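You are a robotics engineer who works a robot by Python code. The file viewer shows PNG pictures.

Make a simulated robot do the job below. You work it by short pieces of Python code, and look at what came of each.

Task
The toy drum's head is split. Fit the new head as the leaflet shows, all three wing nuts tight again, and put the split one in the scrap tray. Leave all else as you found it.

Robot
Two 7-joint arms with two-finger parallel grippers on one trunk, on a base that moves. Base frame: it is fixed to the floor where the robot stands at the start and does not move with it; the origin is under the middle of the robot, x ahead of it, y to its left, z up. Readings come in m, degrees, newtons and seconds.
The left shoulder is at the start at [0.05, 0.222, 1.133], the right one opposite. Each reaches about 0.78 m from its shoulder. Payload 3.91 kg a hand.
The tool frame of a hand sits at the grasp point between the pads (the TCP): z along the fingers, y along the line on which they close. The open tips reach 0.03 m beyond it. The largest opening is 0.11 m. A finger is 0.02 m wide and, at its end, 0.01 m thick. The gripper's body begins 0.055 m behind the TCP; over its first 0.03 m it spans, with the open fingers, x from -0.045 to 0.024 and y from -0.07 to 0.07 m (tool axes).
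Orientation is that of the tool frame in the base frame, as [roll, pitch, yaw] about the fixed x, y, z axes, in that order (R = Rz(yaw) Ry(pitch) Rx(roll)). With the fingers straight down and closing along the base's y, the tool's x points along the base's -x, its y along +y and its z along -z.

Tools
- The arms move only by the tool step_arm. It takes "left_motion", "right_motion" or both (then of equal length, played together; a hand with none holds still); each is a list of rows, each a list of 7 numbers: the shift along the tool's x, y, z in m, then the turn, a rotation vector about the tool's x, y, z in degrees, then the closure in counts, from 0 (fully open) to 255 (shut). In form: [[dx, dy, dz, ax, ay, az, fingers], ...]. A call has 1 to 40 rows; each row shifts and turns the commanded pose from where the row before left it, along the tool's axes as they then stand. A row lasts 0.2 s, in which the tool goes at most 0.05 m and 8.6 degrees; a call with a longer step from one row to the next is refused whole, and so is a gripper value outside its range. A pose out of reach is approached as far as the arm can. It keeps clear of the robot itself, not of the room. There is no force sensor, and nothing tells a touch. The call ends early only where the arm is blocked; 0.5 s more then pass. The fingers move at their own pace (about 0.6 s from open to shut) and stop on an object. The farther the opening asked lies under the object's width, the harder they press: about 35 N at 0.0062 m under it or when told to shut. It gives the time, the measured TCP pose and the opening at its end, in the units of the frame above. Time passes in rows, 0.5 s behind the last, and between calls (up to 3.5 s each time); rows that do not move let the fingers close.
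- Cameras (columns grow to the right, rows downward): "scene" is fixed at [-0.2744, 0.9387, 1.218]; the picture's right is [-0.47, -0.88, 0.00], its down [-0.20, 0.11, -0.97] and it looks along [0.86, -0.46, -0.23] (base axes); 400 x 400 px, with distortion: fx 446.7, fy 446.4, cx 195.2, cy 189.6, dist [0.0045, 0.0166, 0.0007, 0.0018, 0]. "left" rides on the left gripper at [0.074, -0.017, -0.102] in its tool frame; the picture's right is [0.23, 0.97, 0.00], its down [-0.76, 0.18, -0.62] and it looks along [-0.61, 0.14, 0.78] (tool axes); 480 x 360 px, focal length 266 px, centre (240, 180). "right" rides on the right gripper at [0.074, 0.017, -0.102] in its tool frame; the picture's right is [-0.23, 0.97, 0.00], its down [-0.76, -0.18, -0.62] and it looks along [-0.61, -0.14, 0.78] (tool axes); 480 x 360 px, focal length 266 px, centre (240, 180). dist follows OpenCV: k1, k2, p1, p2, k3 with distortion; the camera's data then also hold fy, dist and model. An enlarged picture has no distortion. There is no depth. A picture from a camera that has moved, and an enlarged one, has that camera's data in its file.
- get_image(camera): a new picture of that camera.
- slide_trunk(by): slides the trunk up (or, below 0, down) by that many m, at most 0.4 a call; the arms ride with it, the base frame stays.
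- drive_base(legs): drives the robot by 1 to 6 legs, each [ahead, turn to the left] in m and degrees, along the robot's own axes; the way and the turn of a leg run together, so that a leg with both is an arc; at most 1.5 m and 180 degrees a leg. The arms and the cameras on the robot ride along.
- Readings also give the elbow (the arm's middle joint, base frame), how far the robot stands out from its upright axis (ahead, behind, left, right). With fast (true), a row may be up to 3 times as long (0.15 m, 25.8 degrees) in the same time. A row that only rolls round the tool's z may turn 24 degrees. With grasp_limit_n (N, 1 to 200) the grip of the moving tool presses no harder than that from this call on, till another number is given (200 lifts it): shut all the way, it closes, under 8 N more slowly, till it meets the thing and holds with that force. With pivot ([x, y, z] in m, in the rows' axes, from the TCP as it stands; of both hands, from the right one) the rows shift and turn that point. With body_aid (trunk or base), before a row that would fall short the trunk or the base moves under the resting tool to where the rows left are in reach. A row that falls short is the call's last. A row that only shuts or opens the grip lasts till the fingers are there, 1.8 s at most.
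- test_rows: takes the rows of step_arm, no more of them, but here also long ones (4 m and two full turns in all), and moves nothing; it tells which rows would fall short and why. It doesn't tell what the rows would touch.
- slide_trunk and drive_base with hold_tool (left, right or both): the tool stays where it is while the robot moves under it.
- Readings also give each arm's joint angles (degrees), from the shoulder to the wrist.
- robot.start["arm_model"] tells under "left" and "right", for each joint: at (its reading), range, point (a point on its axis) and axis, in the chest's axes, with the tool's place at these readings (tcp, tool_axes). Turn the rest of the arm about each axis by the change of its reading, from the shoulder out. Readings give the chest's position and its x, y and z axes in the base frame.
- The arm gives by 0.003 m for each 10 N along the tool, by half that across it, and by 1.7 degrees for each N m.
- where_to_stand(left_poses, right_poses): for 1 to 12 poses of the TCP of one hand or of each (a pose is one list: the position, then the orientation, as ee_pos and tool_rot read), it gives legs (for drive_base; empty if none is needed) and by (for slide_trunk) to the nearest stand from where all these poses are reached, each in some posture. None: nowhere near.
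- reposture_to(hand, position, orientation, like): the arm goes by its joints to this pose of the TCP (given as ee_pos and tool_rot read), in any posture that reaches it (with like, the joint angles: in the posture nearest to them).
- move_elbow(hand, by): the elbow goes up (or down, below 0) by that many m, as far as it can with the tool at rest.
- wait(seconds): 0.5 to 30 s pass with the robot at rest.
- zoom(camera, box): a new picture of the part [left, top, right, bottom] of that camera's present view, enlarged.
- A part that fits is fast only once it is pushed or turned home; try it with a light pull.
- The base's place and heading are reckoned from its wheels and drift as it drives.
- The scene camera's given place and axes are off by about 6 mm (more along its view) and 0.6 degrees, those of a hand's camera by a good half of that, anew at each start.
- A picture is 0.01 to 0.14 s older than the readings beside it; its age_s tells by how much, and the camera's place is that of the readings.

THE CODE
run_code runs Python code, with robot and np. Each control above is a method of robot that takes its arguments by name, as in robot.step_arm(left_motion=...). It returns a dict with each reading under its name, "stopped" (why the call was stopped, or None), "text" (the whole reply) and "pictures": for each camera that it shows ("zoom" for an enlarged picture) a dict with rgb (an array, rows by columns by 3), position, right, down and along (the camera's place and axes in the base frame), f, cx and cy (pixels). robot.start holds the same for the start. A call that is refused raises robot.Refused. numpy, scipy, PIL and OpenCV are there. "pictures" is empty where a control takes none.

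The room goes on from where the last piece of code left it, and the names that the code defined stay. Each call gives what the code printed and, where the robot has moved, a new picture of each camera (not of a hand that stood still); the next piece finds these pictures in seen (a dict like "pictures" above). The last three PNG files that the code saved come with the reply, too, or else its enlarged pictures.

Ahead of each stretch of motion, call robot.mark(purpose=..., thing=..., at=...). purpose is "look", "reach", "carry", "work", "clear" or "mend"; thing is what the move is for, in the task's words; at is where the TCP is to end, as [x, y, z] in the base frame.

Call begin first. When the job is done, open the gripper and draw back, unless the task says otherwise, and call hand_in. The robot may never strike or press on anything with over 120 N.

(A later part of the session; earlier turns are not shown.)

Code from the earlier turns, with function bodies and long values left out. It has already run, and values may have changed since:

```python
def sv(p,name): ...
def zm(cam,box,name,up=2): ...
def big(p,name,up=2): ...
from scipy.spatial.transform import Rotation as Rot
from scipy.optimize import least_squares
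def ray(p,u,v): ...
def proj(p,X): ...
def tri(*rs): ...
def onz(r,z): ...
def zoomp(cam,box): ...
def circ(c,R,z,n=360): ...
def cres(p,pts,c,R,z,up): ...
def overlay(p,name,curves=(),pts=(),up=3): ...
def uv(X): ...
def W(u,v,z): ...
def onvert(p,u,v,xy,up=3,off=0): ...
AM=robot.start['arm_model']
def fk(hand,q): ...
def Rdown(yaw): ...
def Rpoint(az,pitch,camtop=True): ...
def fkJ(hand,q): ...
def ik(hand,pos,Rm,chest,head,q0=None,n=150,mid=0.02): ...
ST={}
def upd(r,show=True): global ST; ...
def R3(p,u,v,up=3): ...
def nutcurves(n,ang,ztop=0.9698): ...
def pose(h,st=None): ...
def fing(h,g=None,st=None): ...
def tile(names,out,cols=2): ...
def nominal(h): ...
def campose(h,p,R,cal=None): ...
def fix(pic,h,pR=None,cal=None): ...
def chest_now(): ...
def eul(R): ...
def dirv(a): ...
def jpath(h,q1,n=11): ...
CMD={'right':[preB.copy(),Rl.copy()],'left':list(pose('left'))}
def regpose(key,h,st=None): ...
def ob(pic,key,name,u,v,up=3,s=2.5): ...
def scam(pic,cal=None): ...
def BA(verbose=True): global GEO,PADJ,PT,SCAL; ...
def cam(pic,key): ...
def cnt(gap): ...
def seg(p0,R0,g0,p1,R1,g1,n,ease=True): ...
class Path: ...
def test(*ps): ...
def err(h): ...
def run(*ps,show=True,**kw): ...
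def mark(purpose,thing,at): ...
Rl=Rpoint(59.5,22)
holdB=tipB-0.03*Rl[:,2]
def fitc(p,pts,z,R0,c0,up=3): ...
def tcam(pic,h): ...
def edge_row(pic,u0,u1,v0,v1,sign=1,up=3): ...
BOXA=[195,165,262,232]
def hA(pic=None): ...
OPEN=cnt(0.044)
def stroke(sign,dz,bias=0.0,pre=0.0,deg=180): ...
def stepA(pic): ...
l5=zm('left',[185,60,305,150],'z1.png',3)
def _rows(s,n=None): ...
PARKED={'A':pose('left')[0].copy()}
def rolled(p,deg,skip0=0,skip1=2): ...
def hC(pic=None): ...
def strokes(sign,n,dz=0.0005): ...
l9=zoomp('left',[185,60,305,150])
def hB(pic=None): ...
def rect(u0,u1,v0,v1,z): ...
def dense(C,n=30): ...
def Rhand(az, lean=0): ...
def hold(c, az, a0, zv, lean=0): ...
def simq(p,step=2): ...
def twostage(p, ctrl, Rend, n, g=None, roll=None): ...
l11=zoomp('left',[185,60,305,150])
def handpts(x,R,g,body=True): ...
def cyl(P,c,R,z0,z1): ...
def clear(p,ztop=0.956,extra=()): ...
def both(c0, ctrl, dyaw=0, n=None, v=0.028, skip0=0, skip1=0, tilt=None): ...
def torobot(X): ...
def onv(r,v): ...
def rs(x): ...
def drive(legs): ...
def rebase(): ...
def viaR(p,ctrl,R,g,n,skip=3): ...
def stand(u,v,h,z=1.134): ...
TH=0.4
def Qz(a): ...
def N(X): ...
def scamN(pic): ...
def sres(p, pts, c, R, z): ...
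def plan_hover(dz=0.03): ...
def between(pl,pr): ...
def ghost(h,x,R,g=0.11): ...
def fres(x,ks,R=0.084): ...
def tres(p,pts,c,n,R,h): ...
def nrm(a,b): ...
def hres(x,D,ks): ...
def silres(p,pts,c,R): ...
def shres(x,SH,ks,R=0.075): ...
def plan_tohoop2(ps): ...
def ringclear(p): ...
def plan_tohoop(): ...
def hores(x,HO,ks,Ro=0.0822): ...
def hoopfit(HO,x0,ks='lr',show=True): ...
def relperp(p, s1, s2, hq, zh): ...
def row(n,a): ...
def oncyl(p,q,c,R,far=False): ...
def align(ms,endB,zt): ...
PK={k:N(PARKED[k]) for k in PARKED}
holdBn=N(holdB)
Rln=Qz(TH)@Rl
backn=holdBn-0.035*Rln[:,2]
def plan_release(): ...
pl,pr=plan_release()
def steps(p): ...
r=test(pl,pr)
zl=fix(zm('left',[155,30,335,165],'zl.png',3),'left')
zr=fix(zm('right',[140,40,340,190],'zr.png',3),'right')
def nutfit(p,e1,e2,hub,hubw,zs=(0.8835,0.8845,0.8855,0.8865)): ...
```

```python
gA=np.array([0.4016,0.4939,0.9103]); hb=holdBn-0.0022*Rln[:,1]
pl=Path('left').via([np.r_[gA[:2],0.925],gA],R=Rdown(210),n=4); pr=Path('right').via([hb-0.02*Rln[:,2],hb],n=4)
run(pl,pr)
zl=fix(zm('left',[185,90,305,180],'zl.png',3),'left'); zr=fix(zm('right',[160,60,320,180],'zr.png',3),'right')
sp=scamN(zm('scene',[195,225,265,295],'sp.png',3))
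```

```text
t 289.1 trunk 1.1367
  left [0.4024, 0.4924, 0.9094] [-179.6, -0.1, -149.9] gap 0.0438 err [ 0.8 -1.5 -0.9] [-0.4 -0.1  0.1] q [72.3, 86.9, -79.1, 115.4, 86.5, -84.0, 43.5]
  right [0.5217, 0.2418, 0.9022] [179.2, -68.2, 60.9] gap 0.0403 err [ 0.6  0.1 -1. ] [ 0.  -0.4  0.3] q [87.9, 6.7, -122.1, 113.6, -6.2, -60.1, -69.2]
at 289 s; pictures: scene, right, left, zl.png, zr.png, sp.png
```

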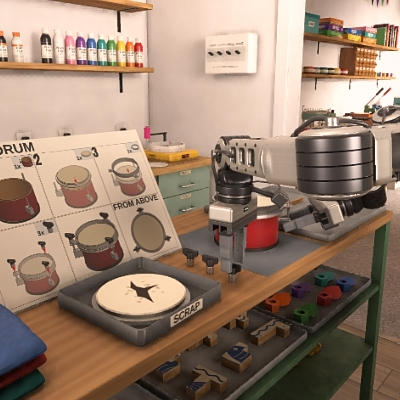

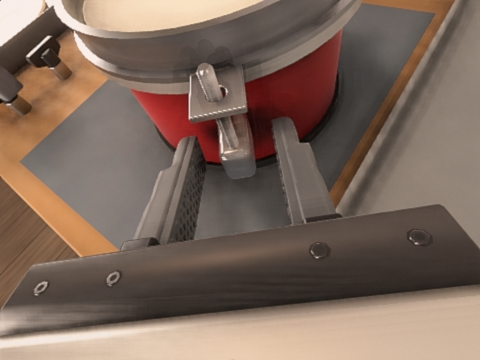

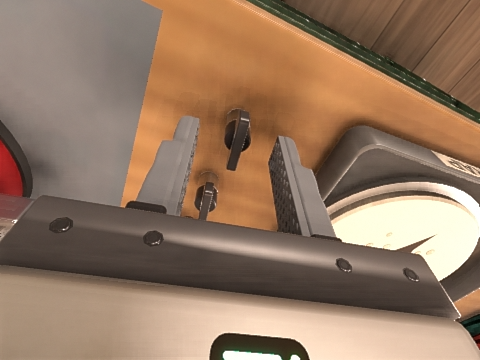

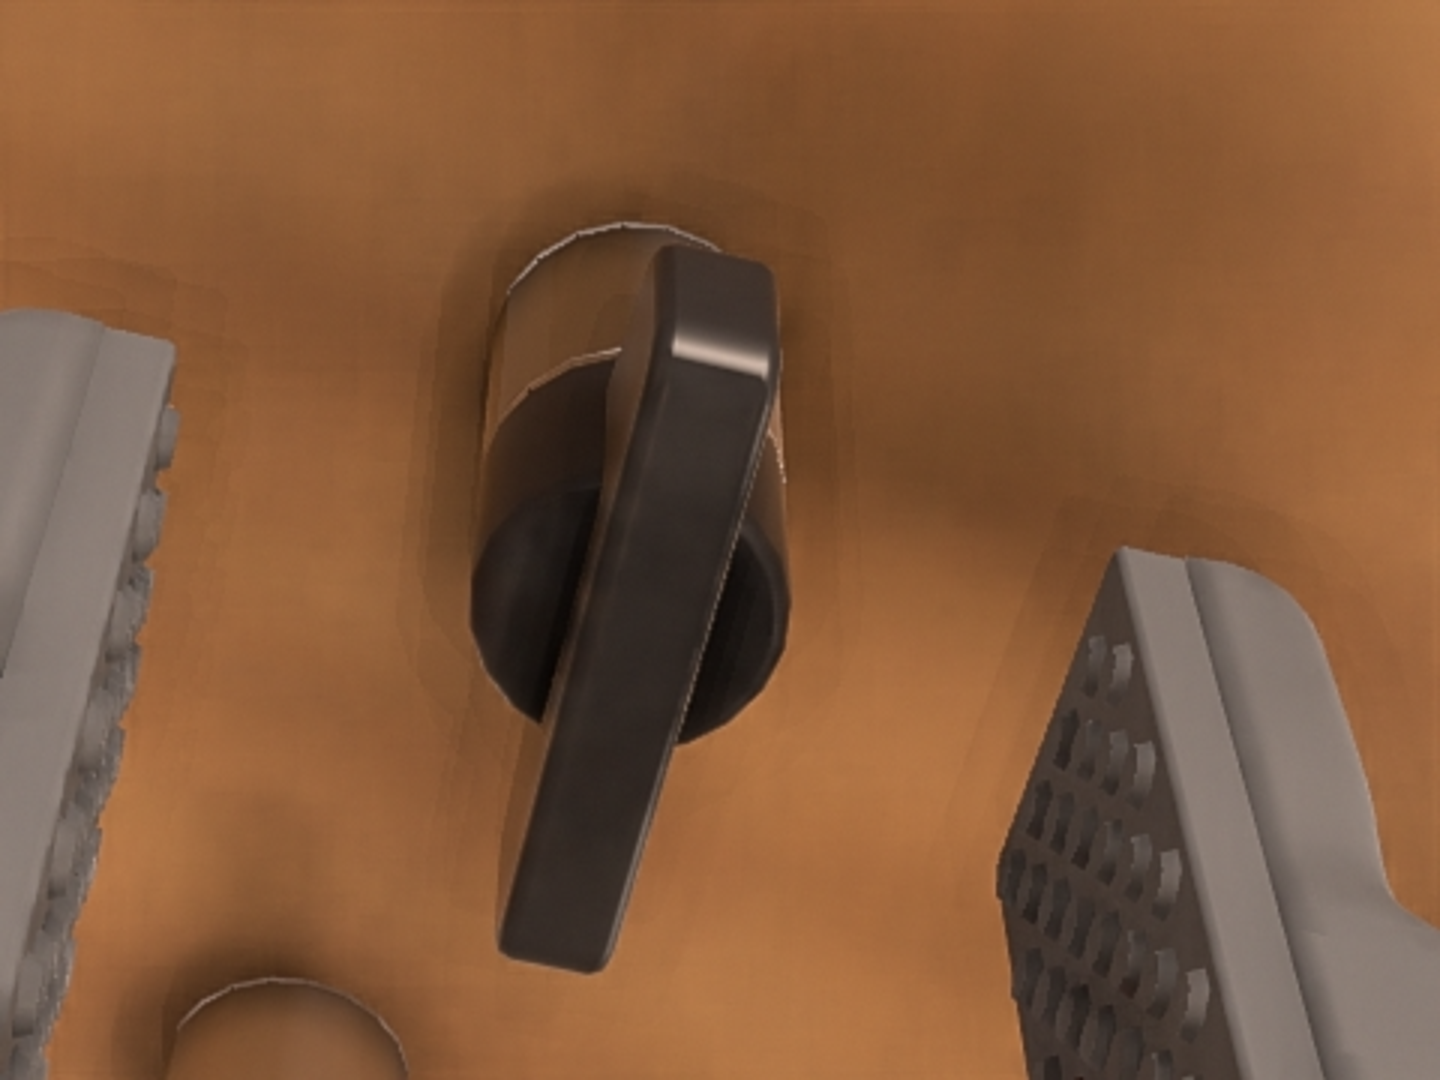

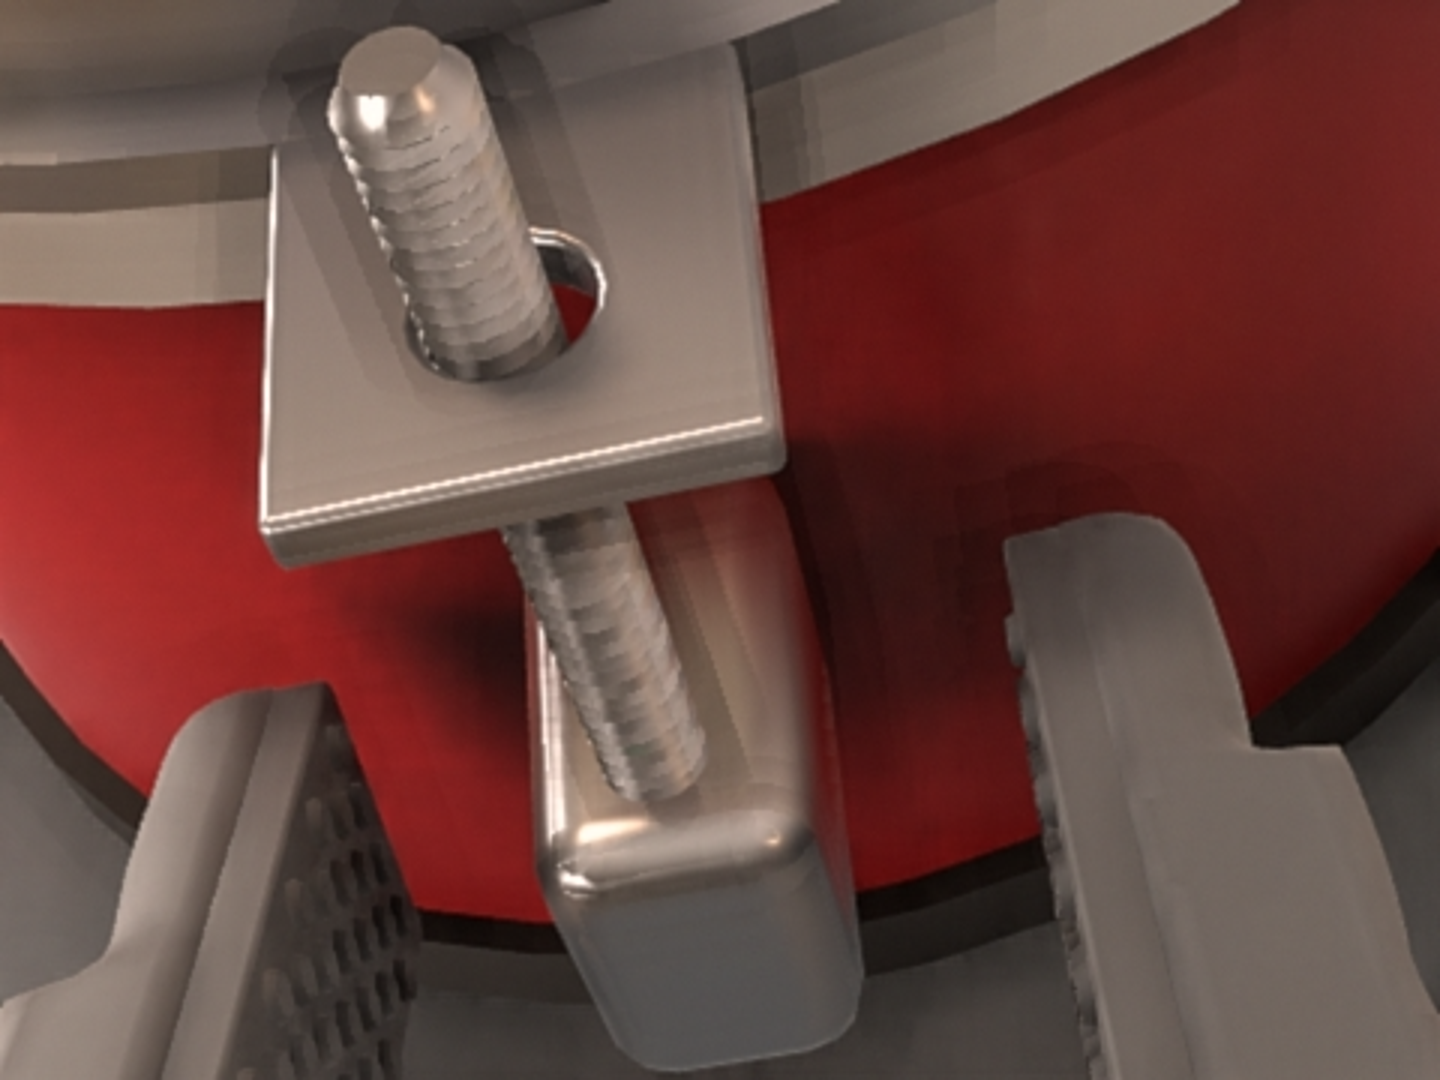

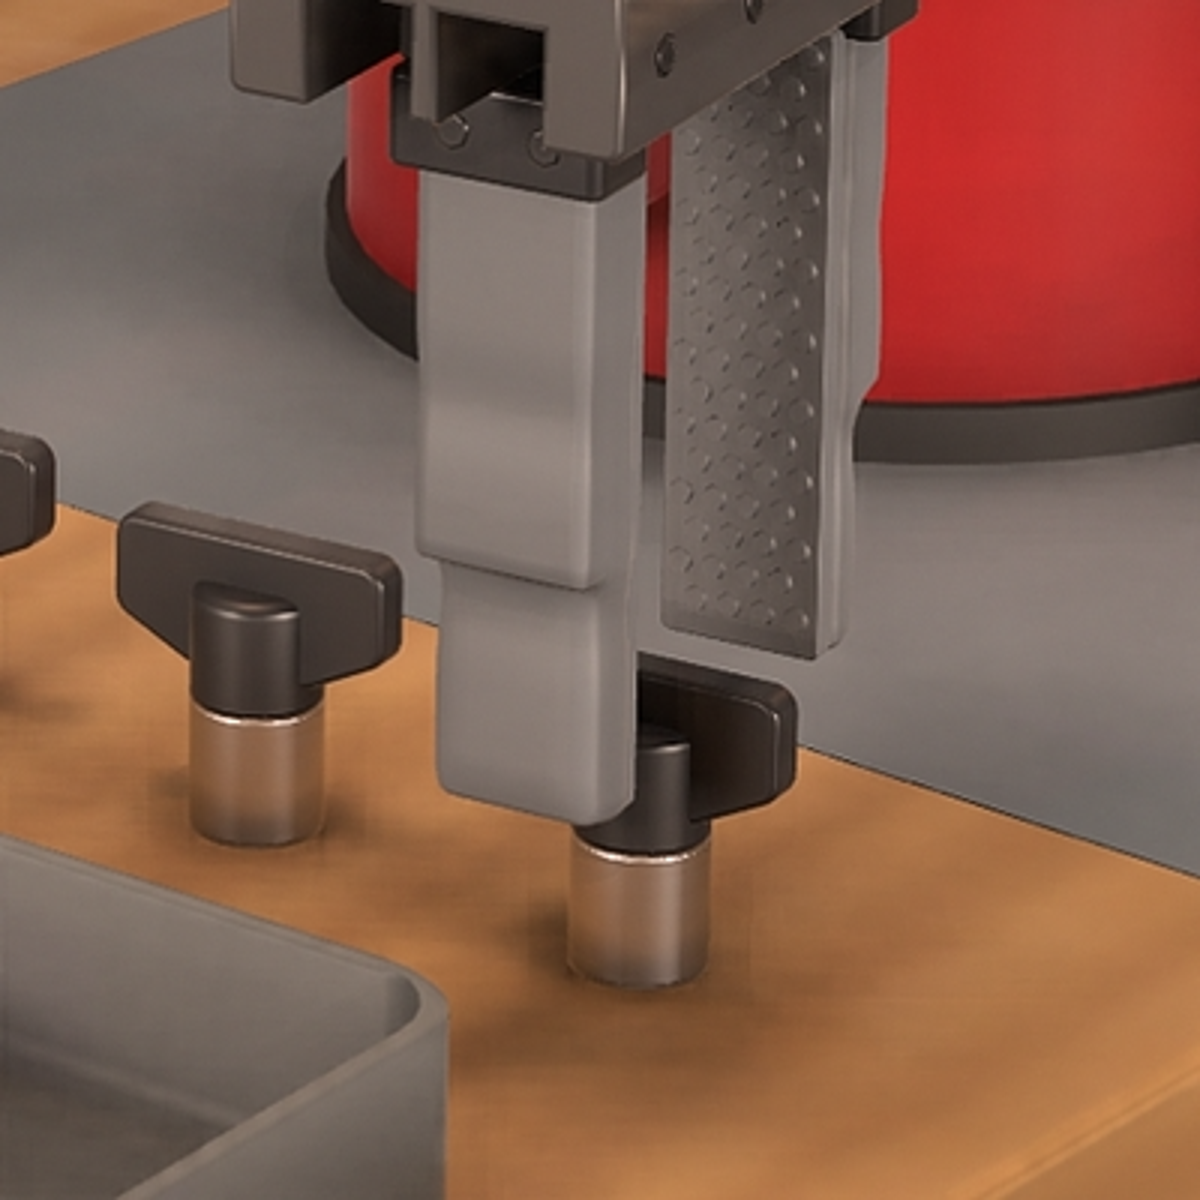

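```python
def nut_in_tool(p,e1,e2,hub,hubw,h='left'):
    x,R=p['tool']; n=R[:,2]; out=[]
    def onp(q,zt):
        o,d=R3(p,*q); X=o+d*((x+zt*n-o)@n)/(d@n); return R.T@(X-x)
    zt=least_squares(lambda z:[1000*(np.linalg.norm(onp(e1,z[0])-onp(e2,z[0]))-0.0339),1000*(np.linalg.norm(onp(hubw[0],z[0]+0.0075)-onp(hubw[1],z[0]+0.0075))-0.0156)],[0.025],x_scale=0.001).x[0]
    a,b=onp(e1,zt),onp(e2,zt); print('top in tool',(1000*(a+b)/2).round(1),'hub',(1000*onp(hub,zt+0.0068)).round(1),'angle',np.degrees(np.arctan2(*(a-b)[1::-1])).round(1),'len',np.linalg.norm(a-b).round(4))
    return (a+b)/2
nut_in_tool(zl,(720,358),(551,965),(631,615),[(471,600),(790,615)])
x,R=pose('left'); print('tips by scene',onz(R3(sp,815,658),0.879).round(4),(x+R@[0.01,0.022,0.03]).round(4),(x+R@[0.01,-0.022,0.03]).round(4))
print('scene nut top z',oncyl(sp,(700,672),[0.4018,0.4935],0.0075))
x,R=pose('right')
for q in [onz(R3(zr,652,755),0.907),onz(R3(zr,690,880),0.9055),onz(R3(zr,745,1055),0.885)]: print((R.T@(q-x)).round(4))
```

```text
top in tool [ 0.3  0.9 24.5] hub [ 0.   1.  31.3] angle 0.4 len 0.0339
tips by scene [0.404  0.4654 0.879 ] [0.3828 0.5062 0.8793] [0.4048 0.4681 0.8796]
scene nut top z (236, 0.8838)
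[0.0101 0.     0.0122]
[0.0059 0.0012 0.0058]
[-0.0128  0.0001  0.0144]
at 289 s; pictures: none, as the robot has not moved
```

```python
run(Path('left').grip(255),Path('right').grip(255),show=False,grasp_limit_n=200)
print('gaps',ST['left_finger_gap'],ST['right_finger_gap'],err('left'),err('right'))
assert 0.003<ST['left_finger_gap']<0.008
SA=np.array([0.5318,0.4228,0.9524]); hov=np.r_[SA[:2],0.9524+0.0605+0.005]
mark('carry','wing nut',np.r_[SA[:2],1.004])
x0=CMD['left'][0].copy()
pl=Path('left').via([x0+[0,0,0.12],np.r_[0.6*x0[:2]+0.4*hov[:2],1.045],hov+[0,0,0.035],hov],n=12)
print([(round(float(np.linalg.norm(q[0][:2]-SA[:2])),3),round(float(q[0][2]-0.0605),3)) for q in pl.pts])
run(pl)
zl=fix(zm('left',[185,60,305,150],'zl.png',3),'left'); sA=scamN(zm('scene',BOXA,'sA.png',3))
```

```text
gaps 0.0049 0.0159 (array([1.3, 0.5, 0.5]), array([-0.1, -0.2, -0.3])) (array([ 0.7, -0.2, -1. ]), array([ 0.1, -0.4, -0.2]))
[(0.148, 0.862), (0.147, 0.879), (0.144, 0.899), (0.137, 0.92), (0.125, 0.941), (0.107, 0.959), (0.085, 0.971), (0.061, 0.977), (0.039, 0.979), (0.019, 0.976), (0.005, 0.969), (0.0, 0.957)]
t 292.6 trunk 1.1333
  left [0.5328, 0.4213, 1.0165] [-179.7, 0.0, -150.3] gap 0.0 err [ 1.  -1.5 -1.4] [-0.3 -0.1 -0.3] q [88.8, 57.0, -74.6, 97.4, 91.5, -104.1, 55.1]
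  right [0.5219, 0.2415, 0.9022] [179.5, -68.3, 60.1] gap 0.0159 err [ 0.8 -0.2 -1. ] [ 0.2 -0.3 -0.3] q [88.5, 6.6, -122.1, 113.9, -5.7, -60.5, -68.9]
at 293 s; pictures: scene, right, left, zl.png, sA.png
```

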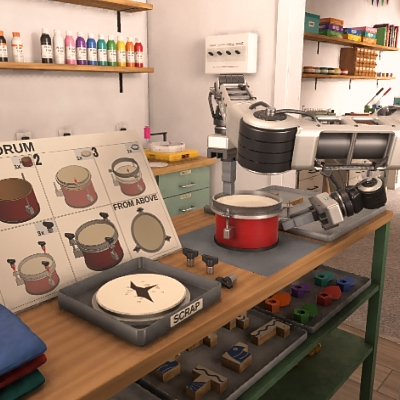

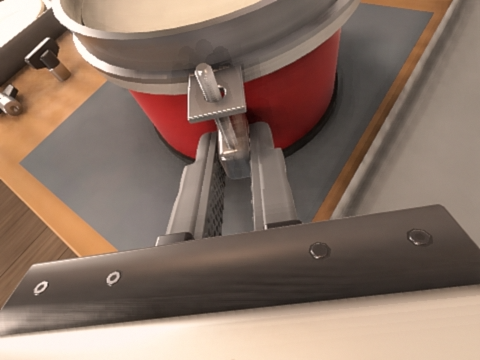

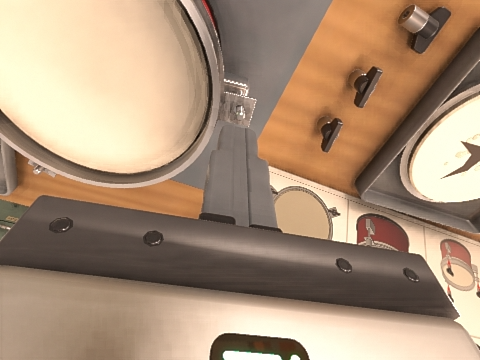

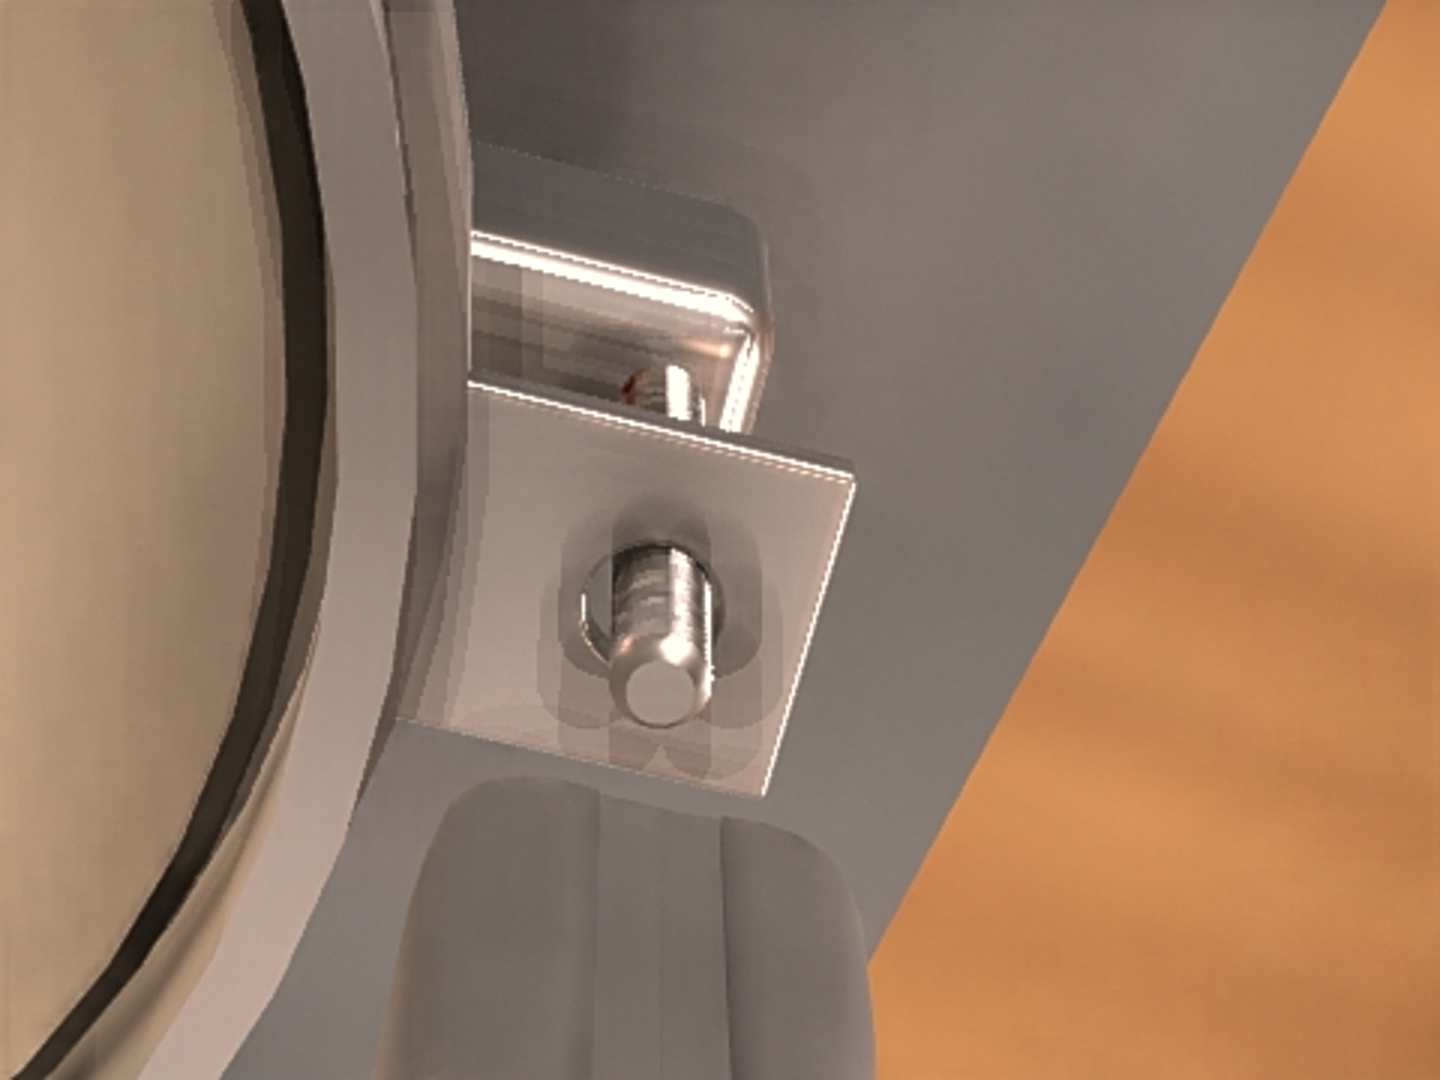

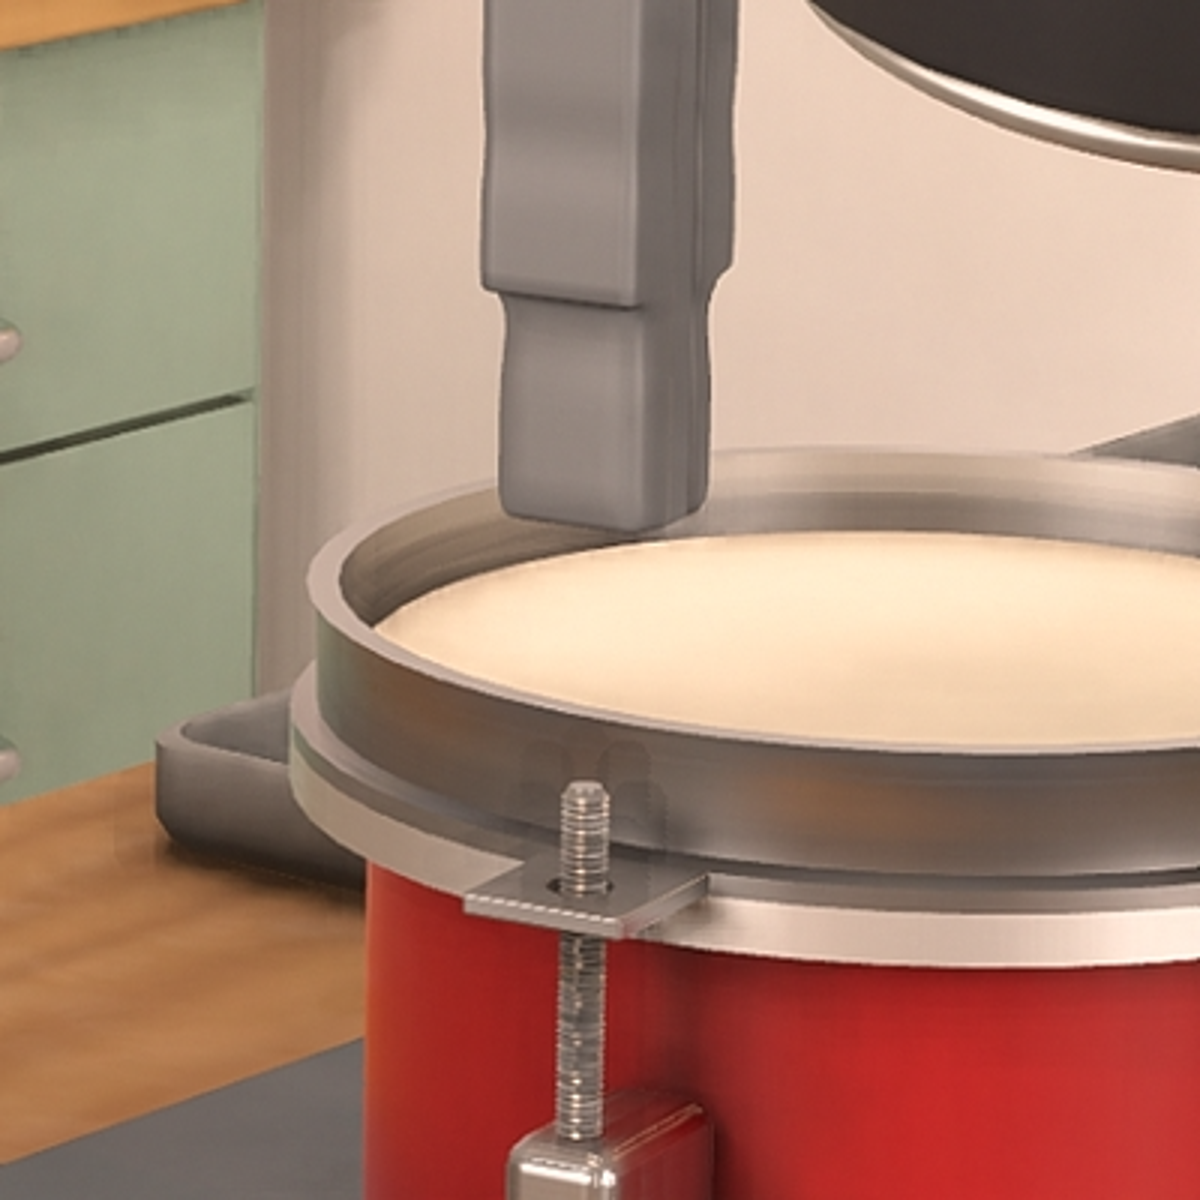

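```python
zl=fix(zm('left',[360,0,480,90],'zl.png',3),'left'); sp=scamN(zm('scene',[190,240,257,307],'sp.png',3)); zr=fix(zm('right',[0,30,120,120],'zr.png',3),'right')
```

```text
at 293 s; pictures: zl.png, sp.png, zr.png
```

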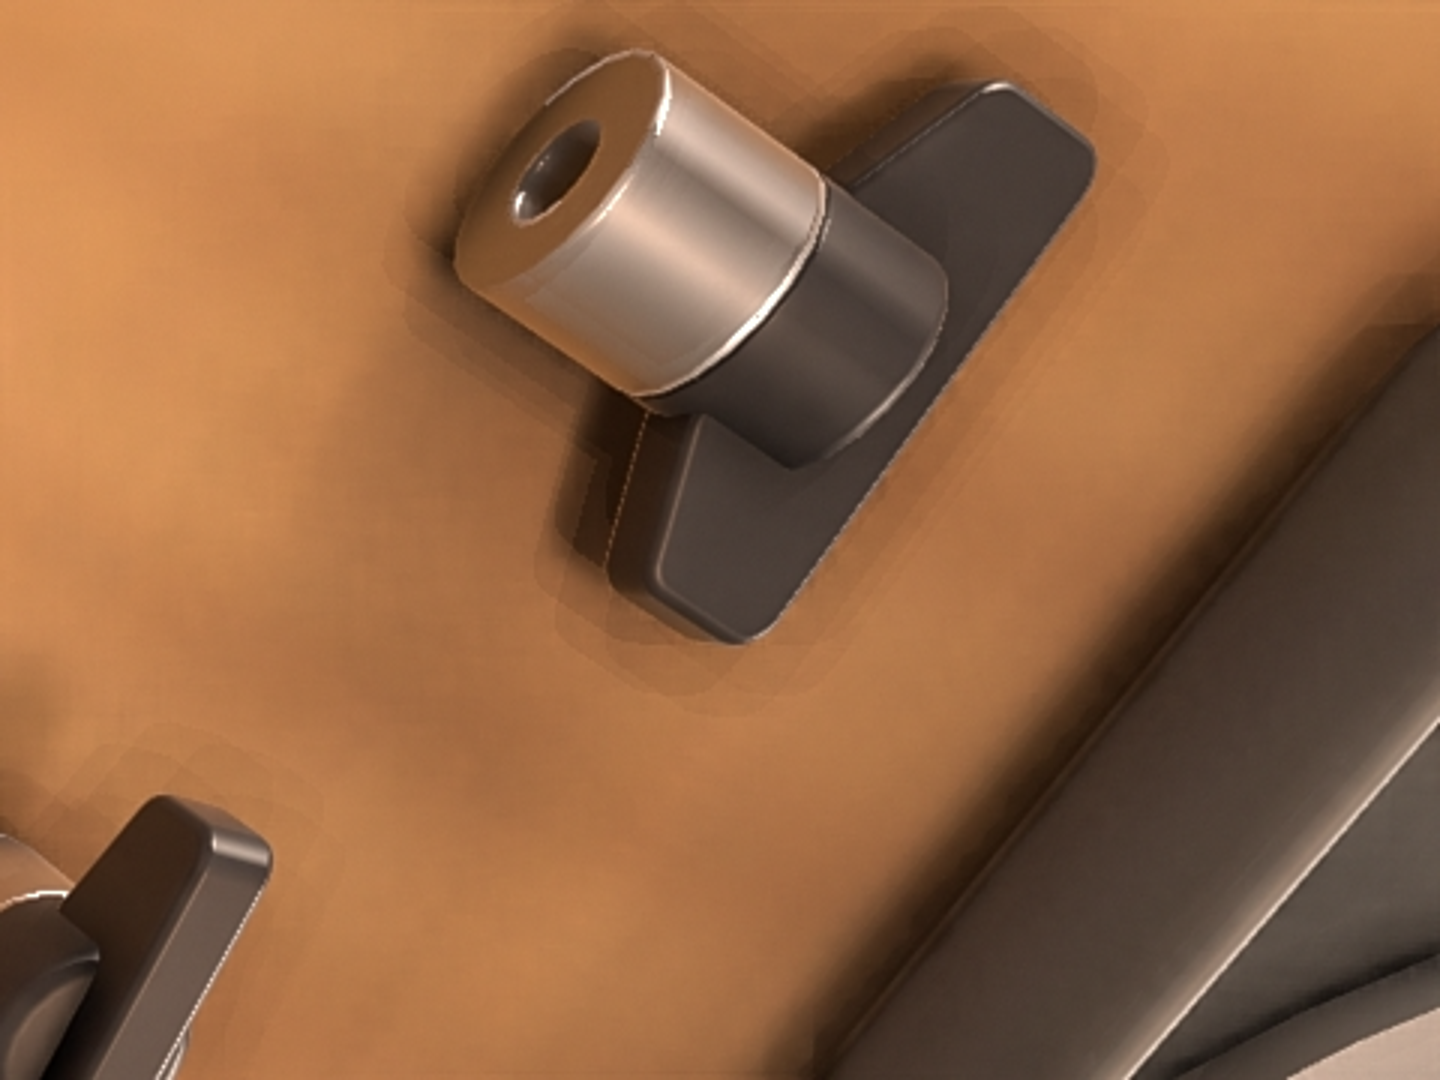

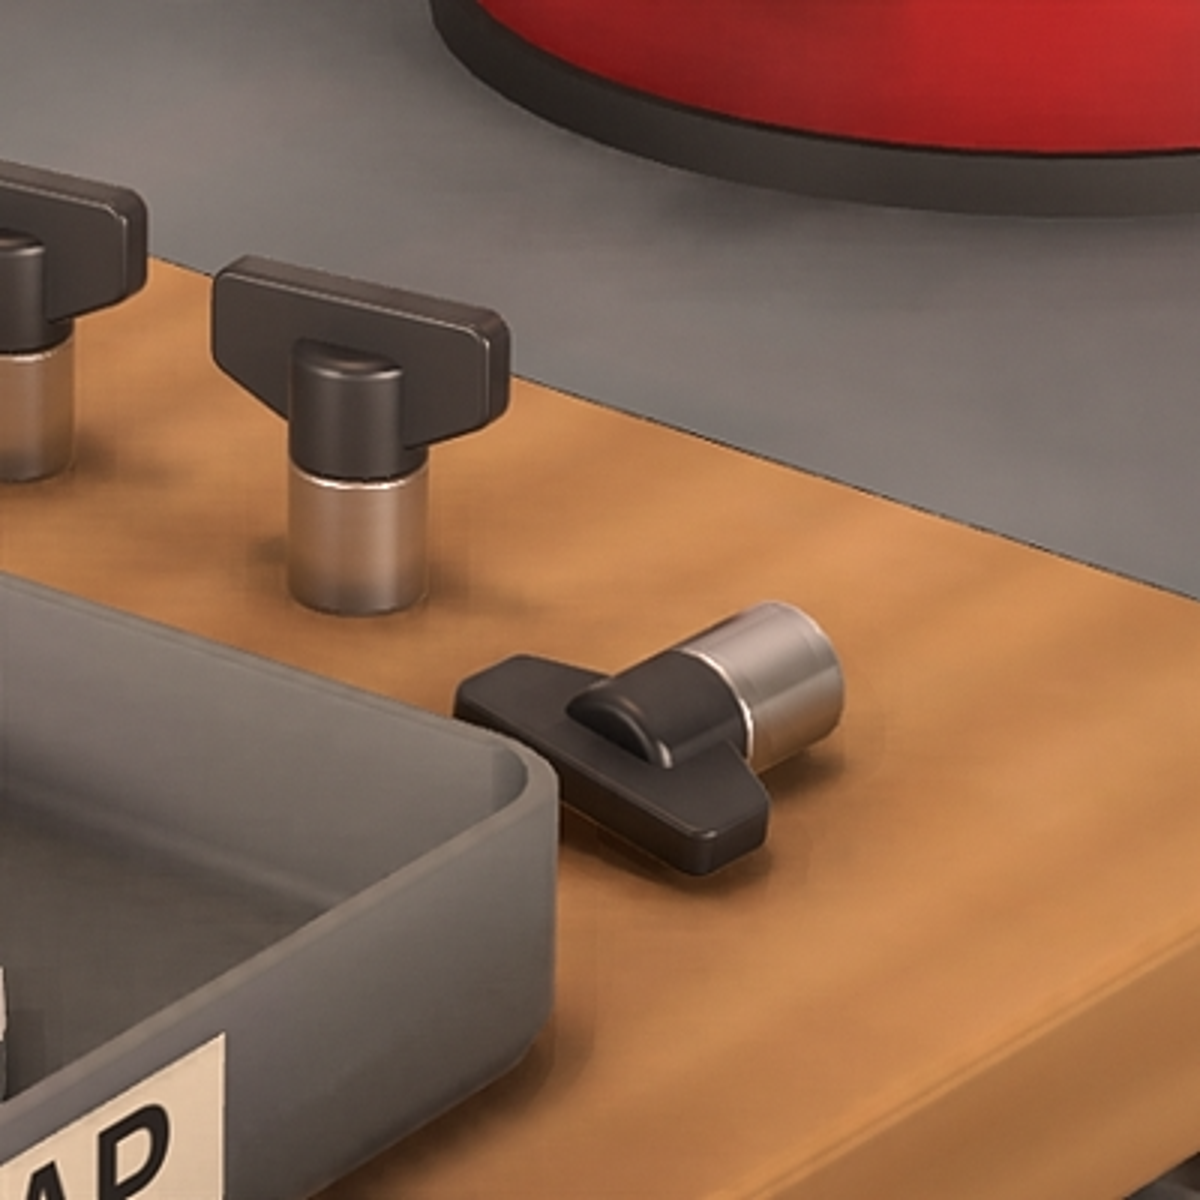

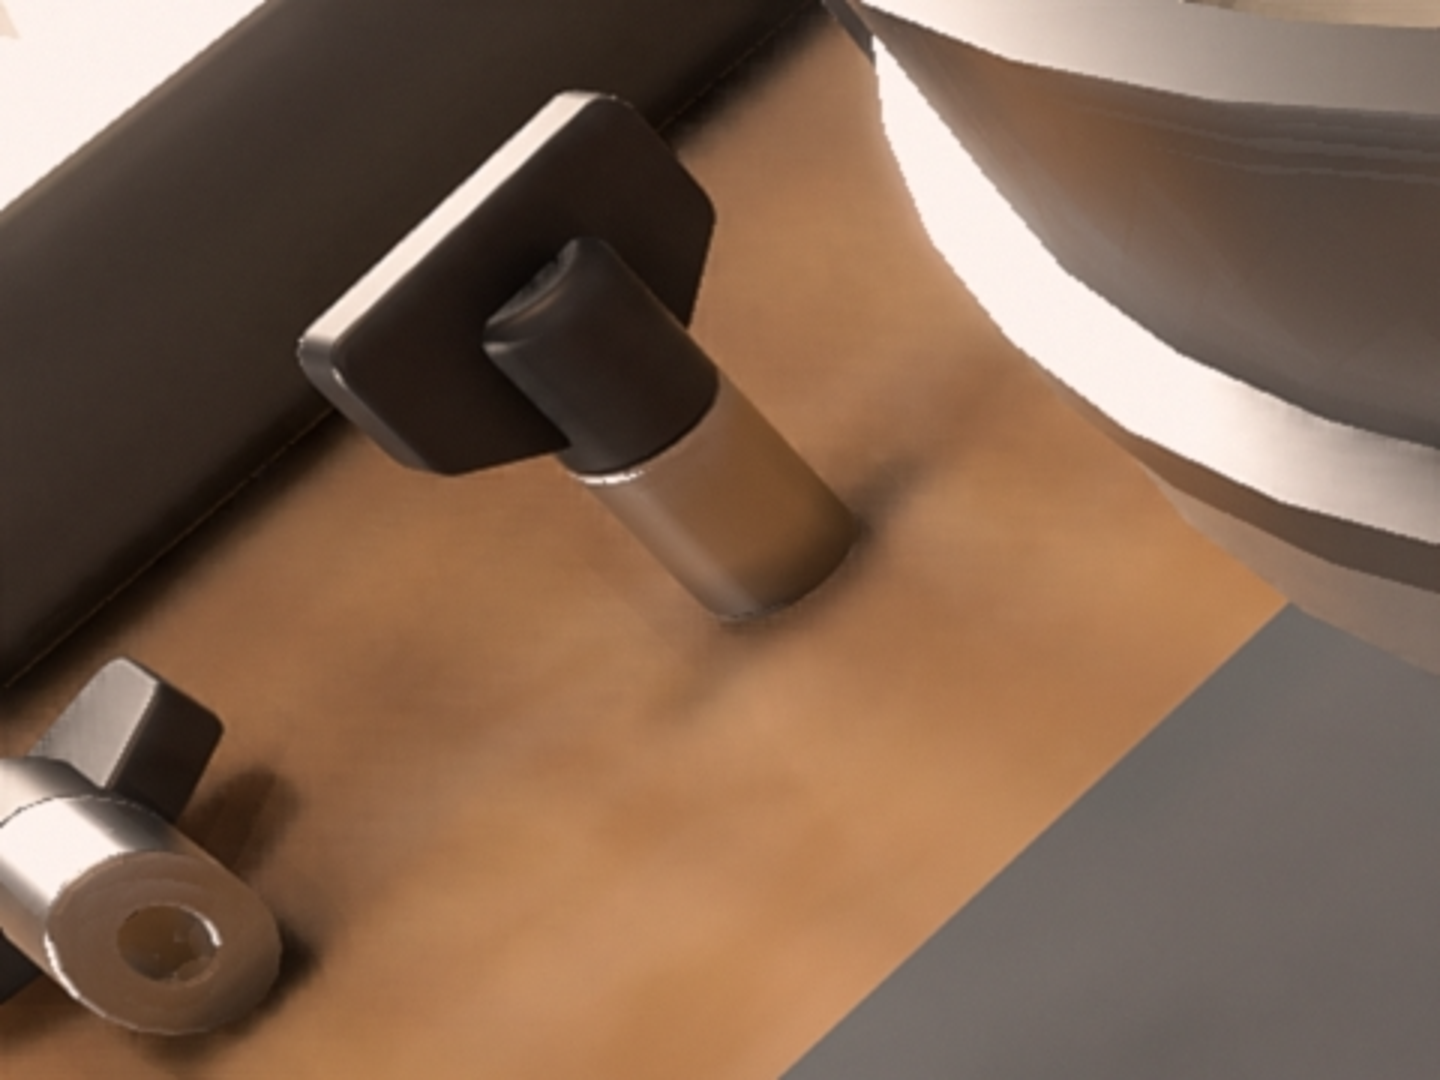

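```python
bore=tri(R3(zl,557,172),R3(zr,168,942)); print('bore',bore,uv(bore[0]),'orig',uv([0.4018,0.4935]))
w1=tri(R3(zl,745,632),R3(sp,522,660)); w2=tri(R3(zl,1088,155),R3(sp,705,838)); print(w1,w2)
print('near lower corner',tri(R3(zl,995,88),R3(sp,765,805)))
print('far lower corner',tri(R3(zl,662,583),R3(zr,122,662)))
print('tray wall foot',[uv(onz(R3(zl,*q),0.8485)).round(4) for q in [(830,1070),(1100,700),(1430,335)]])
print('nut C scene',onz(R3(sp,358,585),0.8485).round(4),'right',onz(R3(zr,775,560),0.8485).round(4),tri(R3(sp,358,585),R3(zr,775,555)))
l51=fix(robot.get_image(camera='left')['pictures']['left'],'left'); zc=fix(zm('left',[290,50,410,160],'zc.png',3),'left')
print(AM['left']['range'])
```

```text
bore (array([0.3993, 0.4909, 0.8589]), [0.0001, 0.0001]) [-0.1154  0.2052] orig [-0.1122  0.2068]
(array([0.4029, 0.5228, 0.8646]), [0.004, 0.004]) (array([0.3712, 0.5173, 0.8554]), [0.0018, 0.0018])
near lower corner (array([0.3742, 0.5082, 0.8558]), [0.0018, 0.0018])
far lower corner (array([0.4081, 0.517 , 0.8677]), [0.0004, 0.0004])
tray wall foot [array([-0.0748,  0.281 ]), array([-0.1054,  0.2774]), array([-0.1337,  0.2786])]
nut C scene [0.4555 0.5084 0.8485] right [0.4549 0.5154 0.8485] (array([0.4551, 0.5097, 0.8502]), [0.0015, 0.0015])
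[[-66.0, 170.0], [-23.0, 147.0], [-147.0, 147.0], [2.0, 144.0], [-164.0, 164.0], [-115.0, 115.0], [-172.0, 172.0]]
at 293 s; pictures: zc.png
```

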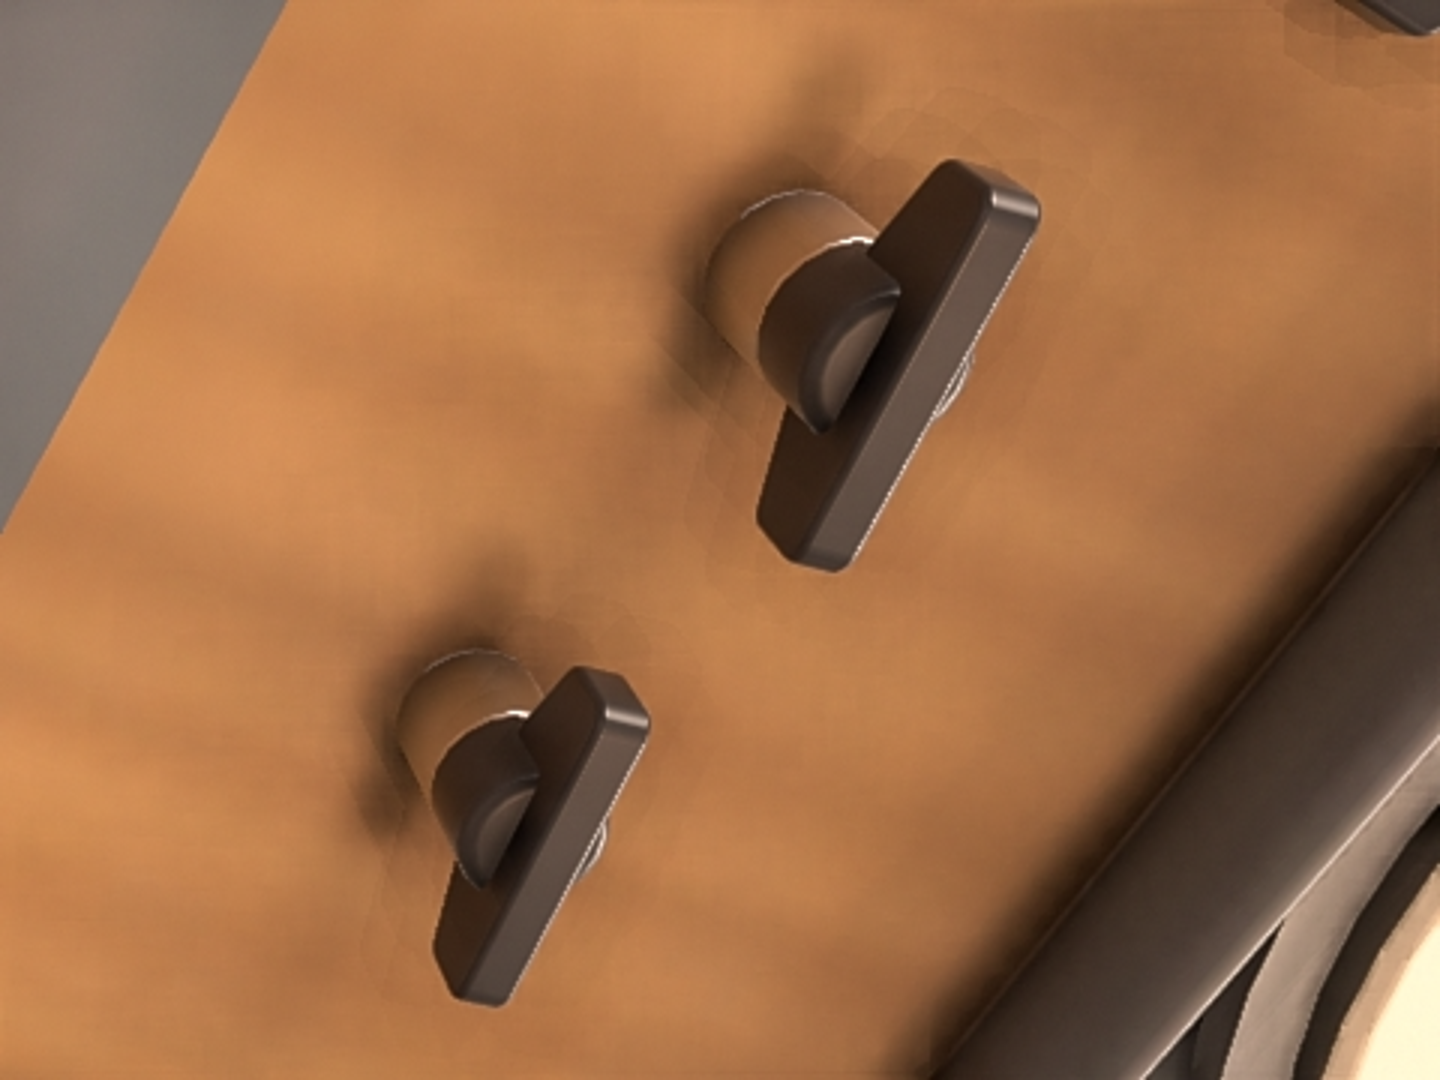

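```python
for nm,e1,e2 in (('C',(1015,205),(828,563)),('B',(628,718),(487,1000))):
    a=onz(R3(zc,*e1),0.8845); b=onz(R3(zc,*e2),0.8845); print(nm,((a+b)/2).round(4),np.linalg.norm(a-b).round(4),np.degrees(np.arctan2(*(a-b)[1::-1])).round(1)); PK[nm]=(a+b)/2
gC=np.r_[0.5*PK['C'][:2]+0.5*(N(PARKED['C'])[:2]+[0.003,0.0038]),0.9005]; print(gC)
mark('reach','wing nut',gC)
hov=gC+[0,0,0.024]; x0=CMD['left'][0].copy()
pl=Path('left').via([np.r_[0.3*x0[:2]+0.7*hov[:2],1.02],hov+[0,0,0.05],hov],g=cnt(0.032),n=8)
print(clear(pl)); run(pl)
zl=fix(zm('left',[155,30,335,165],'zl.png',3),'left'); zf=fix(zm('left',[190,0,370,135],'zf.png',3),'left')
```

```text
C [0.4557 0.5111 0.8845] 0.0334 -149.1
B [0.5066 0.5281 0.8845] 0.0335 -149.5
[0.4548 0.512  0.9005]
[34, 36, 44, 53, 63, 68, 55, 47]
t 294.6 trunk 1.1333
  left [0.4543, 0.5109, 0.9214] [-179.7, -0.3, -150.3] gap 0.0318 err [-0.5 -1.1 -3.1] [-0.4  0.1 -0.3] q [75.2, 77.1, -76.9, 102.8, 86.8, -89.4, 40.1]
  right [0.5221, 0.2413, 0.9022] [179.6, -68.3, 60.1] gap 0.0159 err [ 1.  -0.4 -1. ] [ 0.2 -0.3 -0.2] q [88.5, 6.7, -122.1, 113.9, -5.7, -60.4, -68.8]
at 295 s; pictures: scene, left, zl.png, zf.png
```

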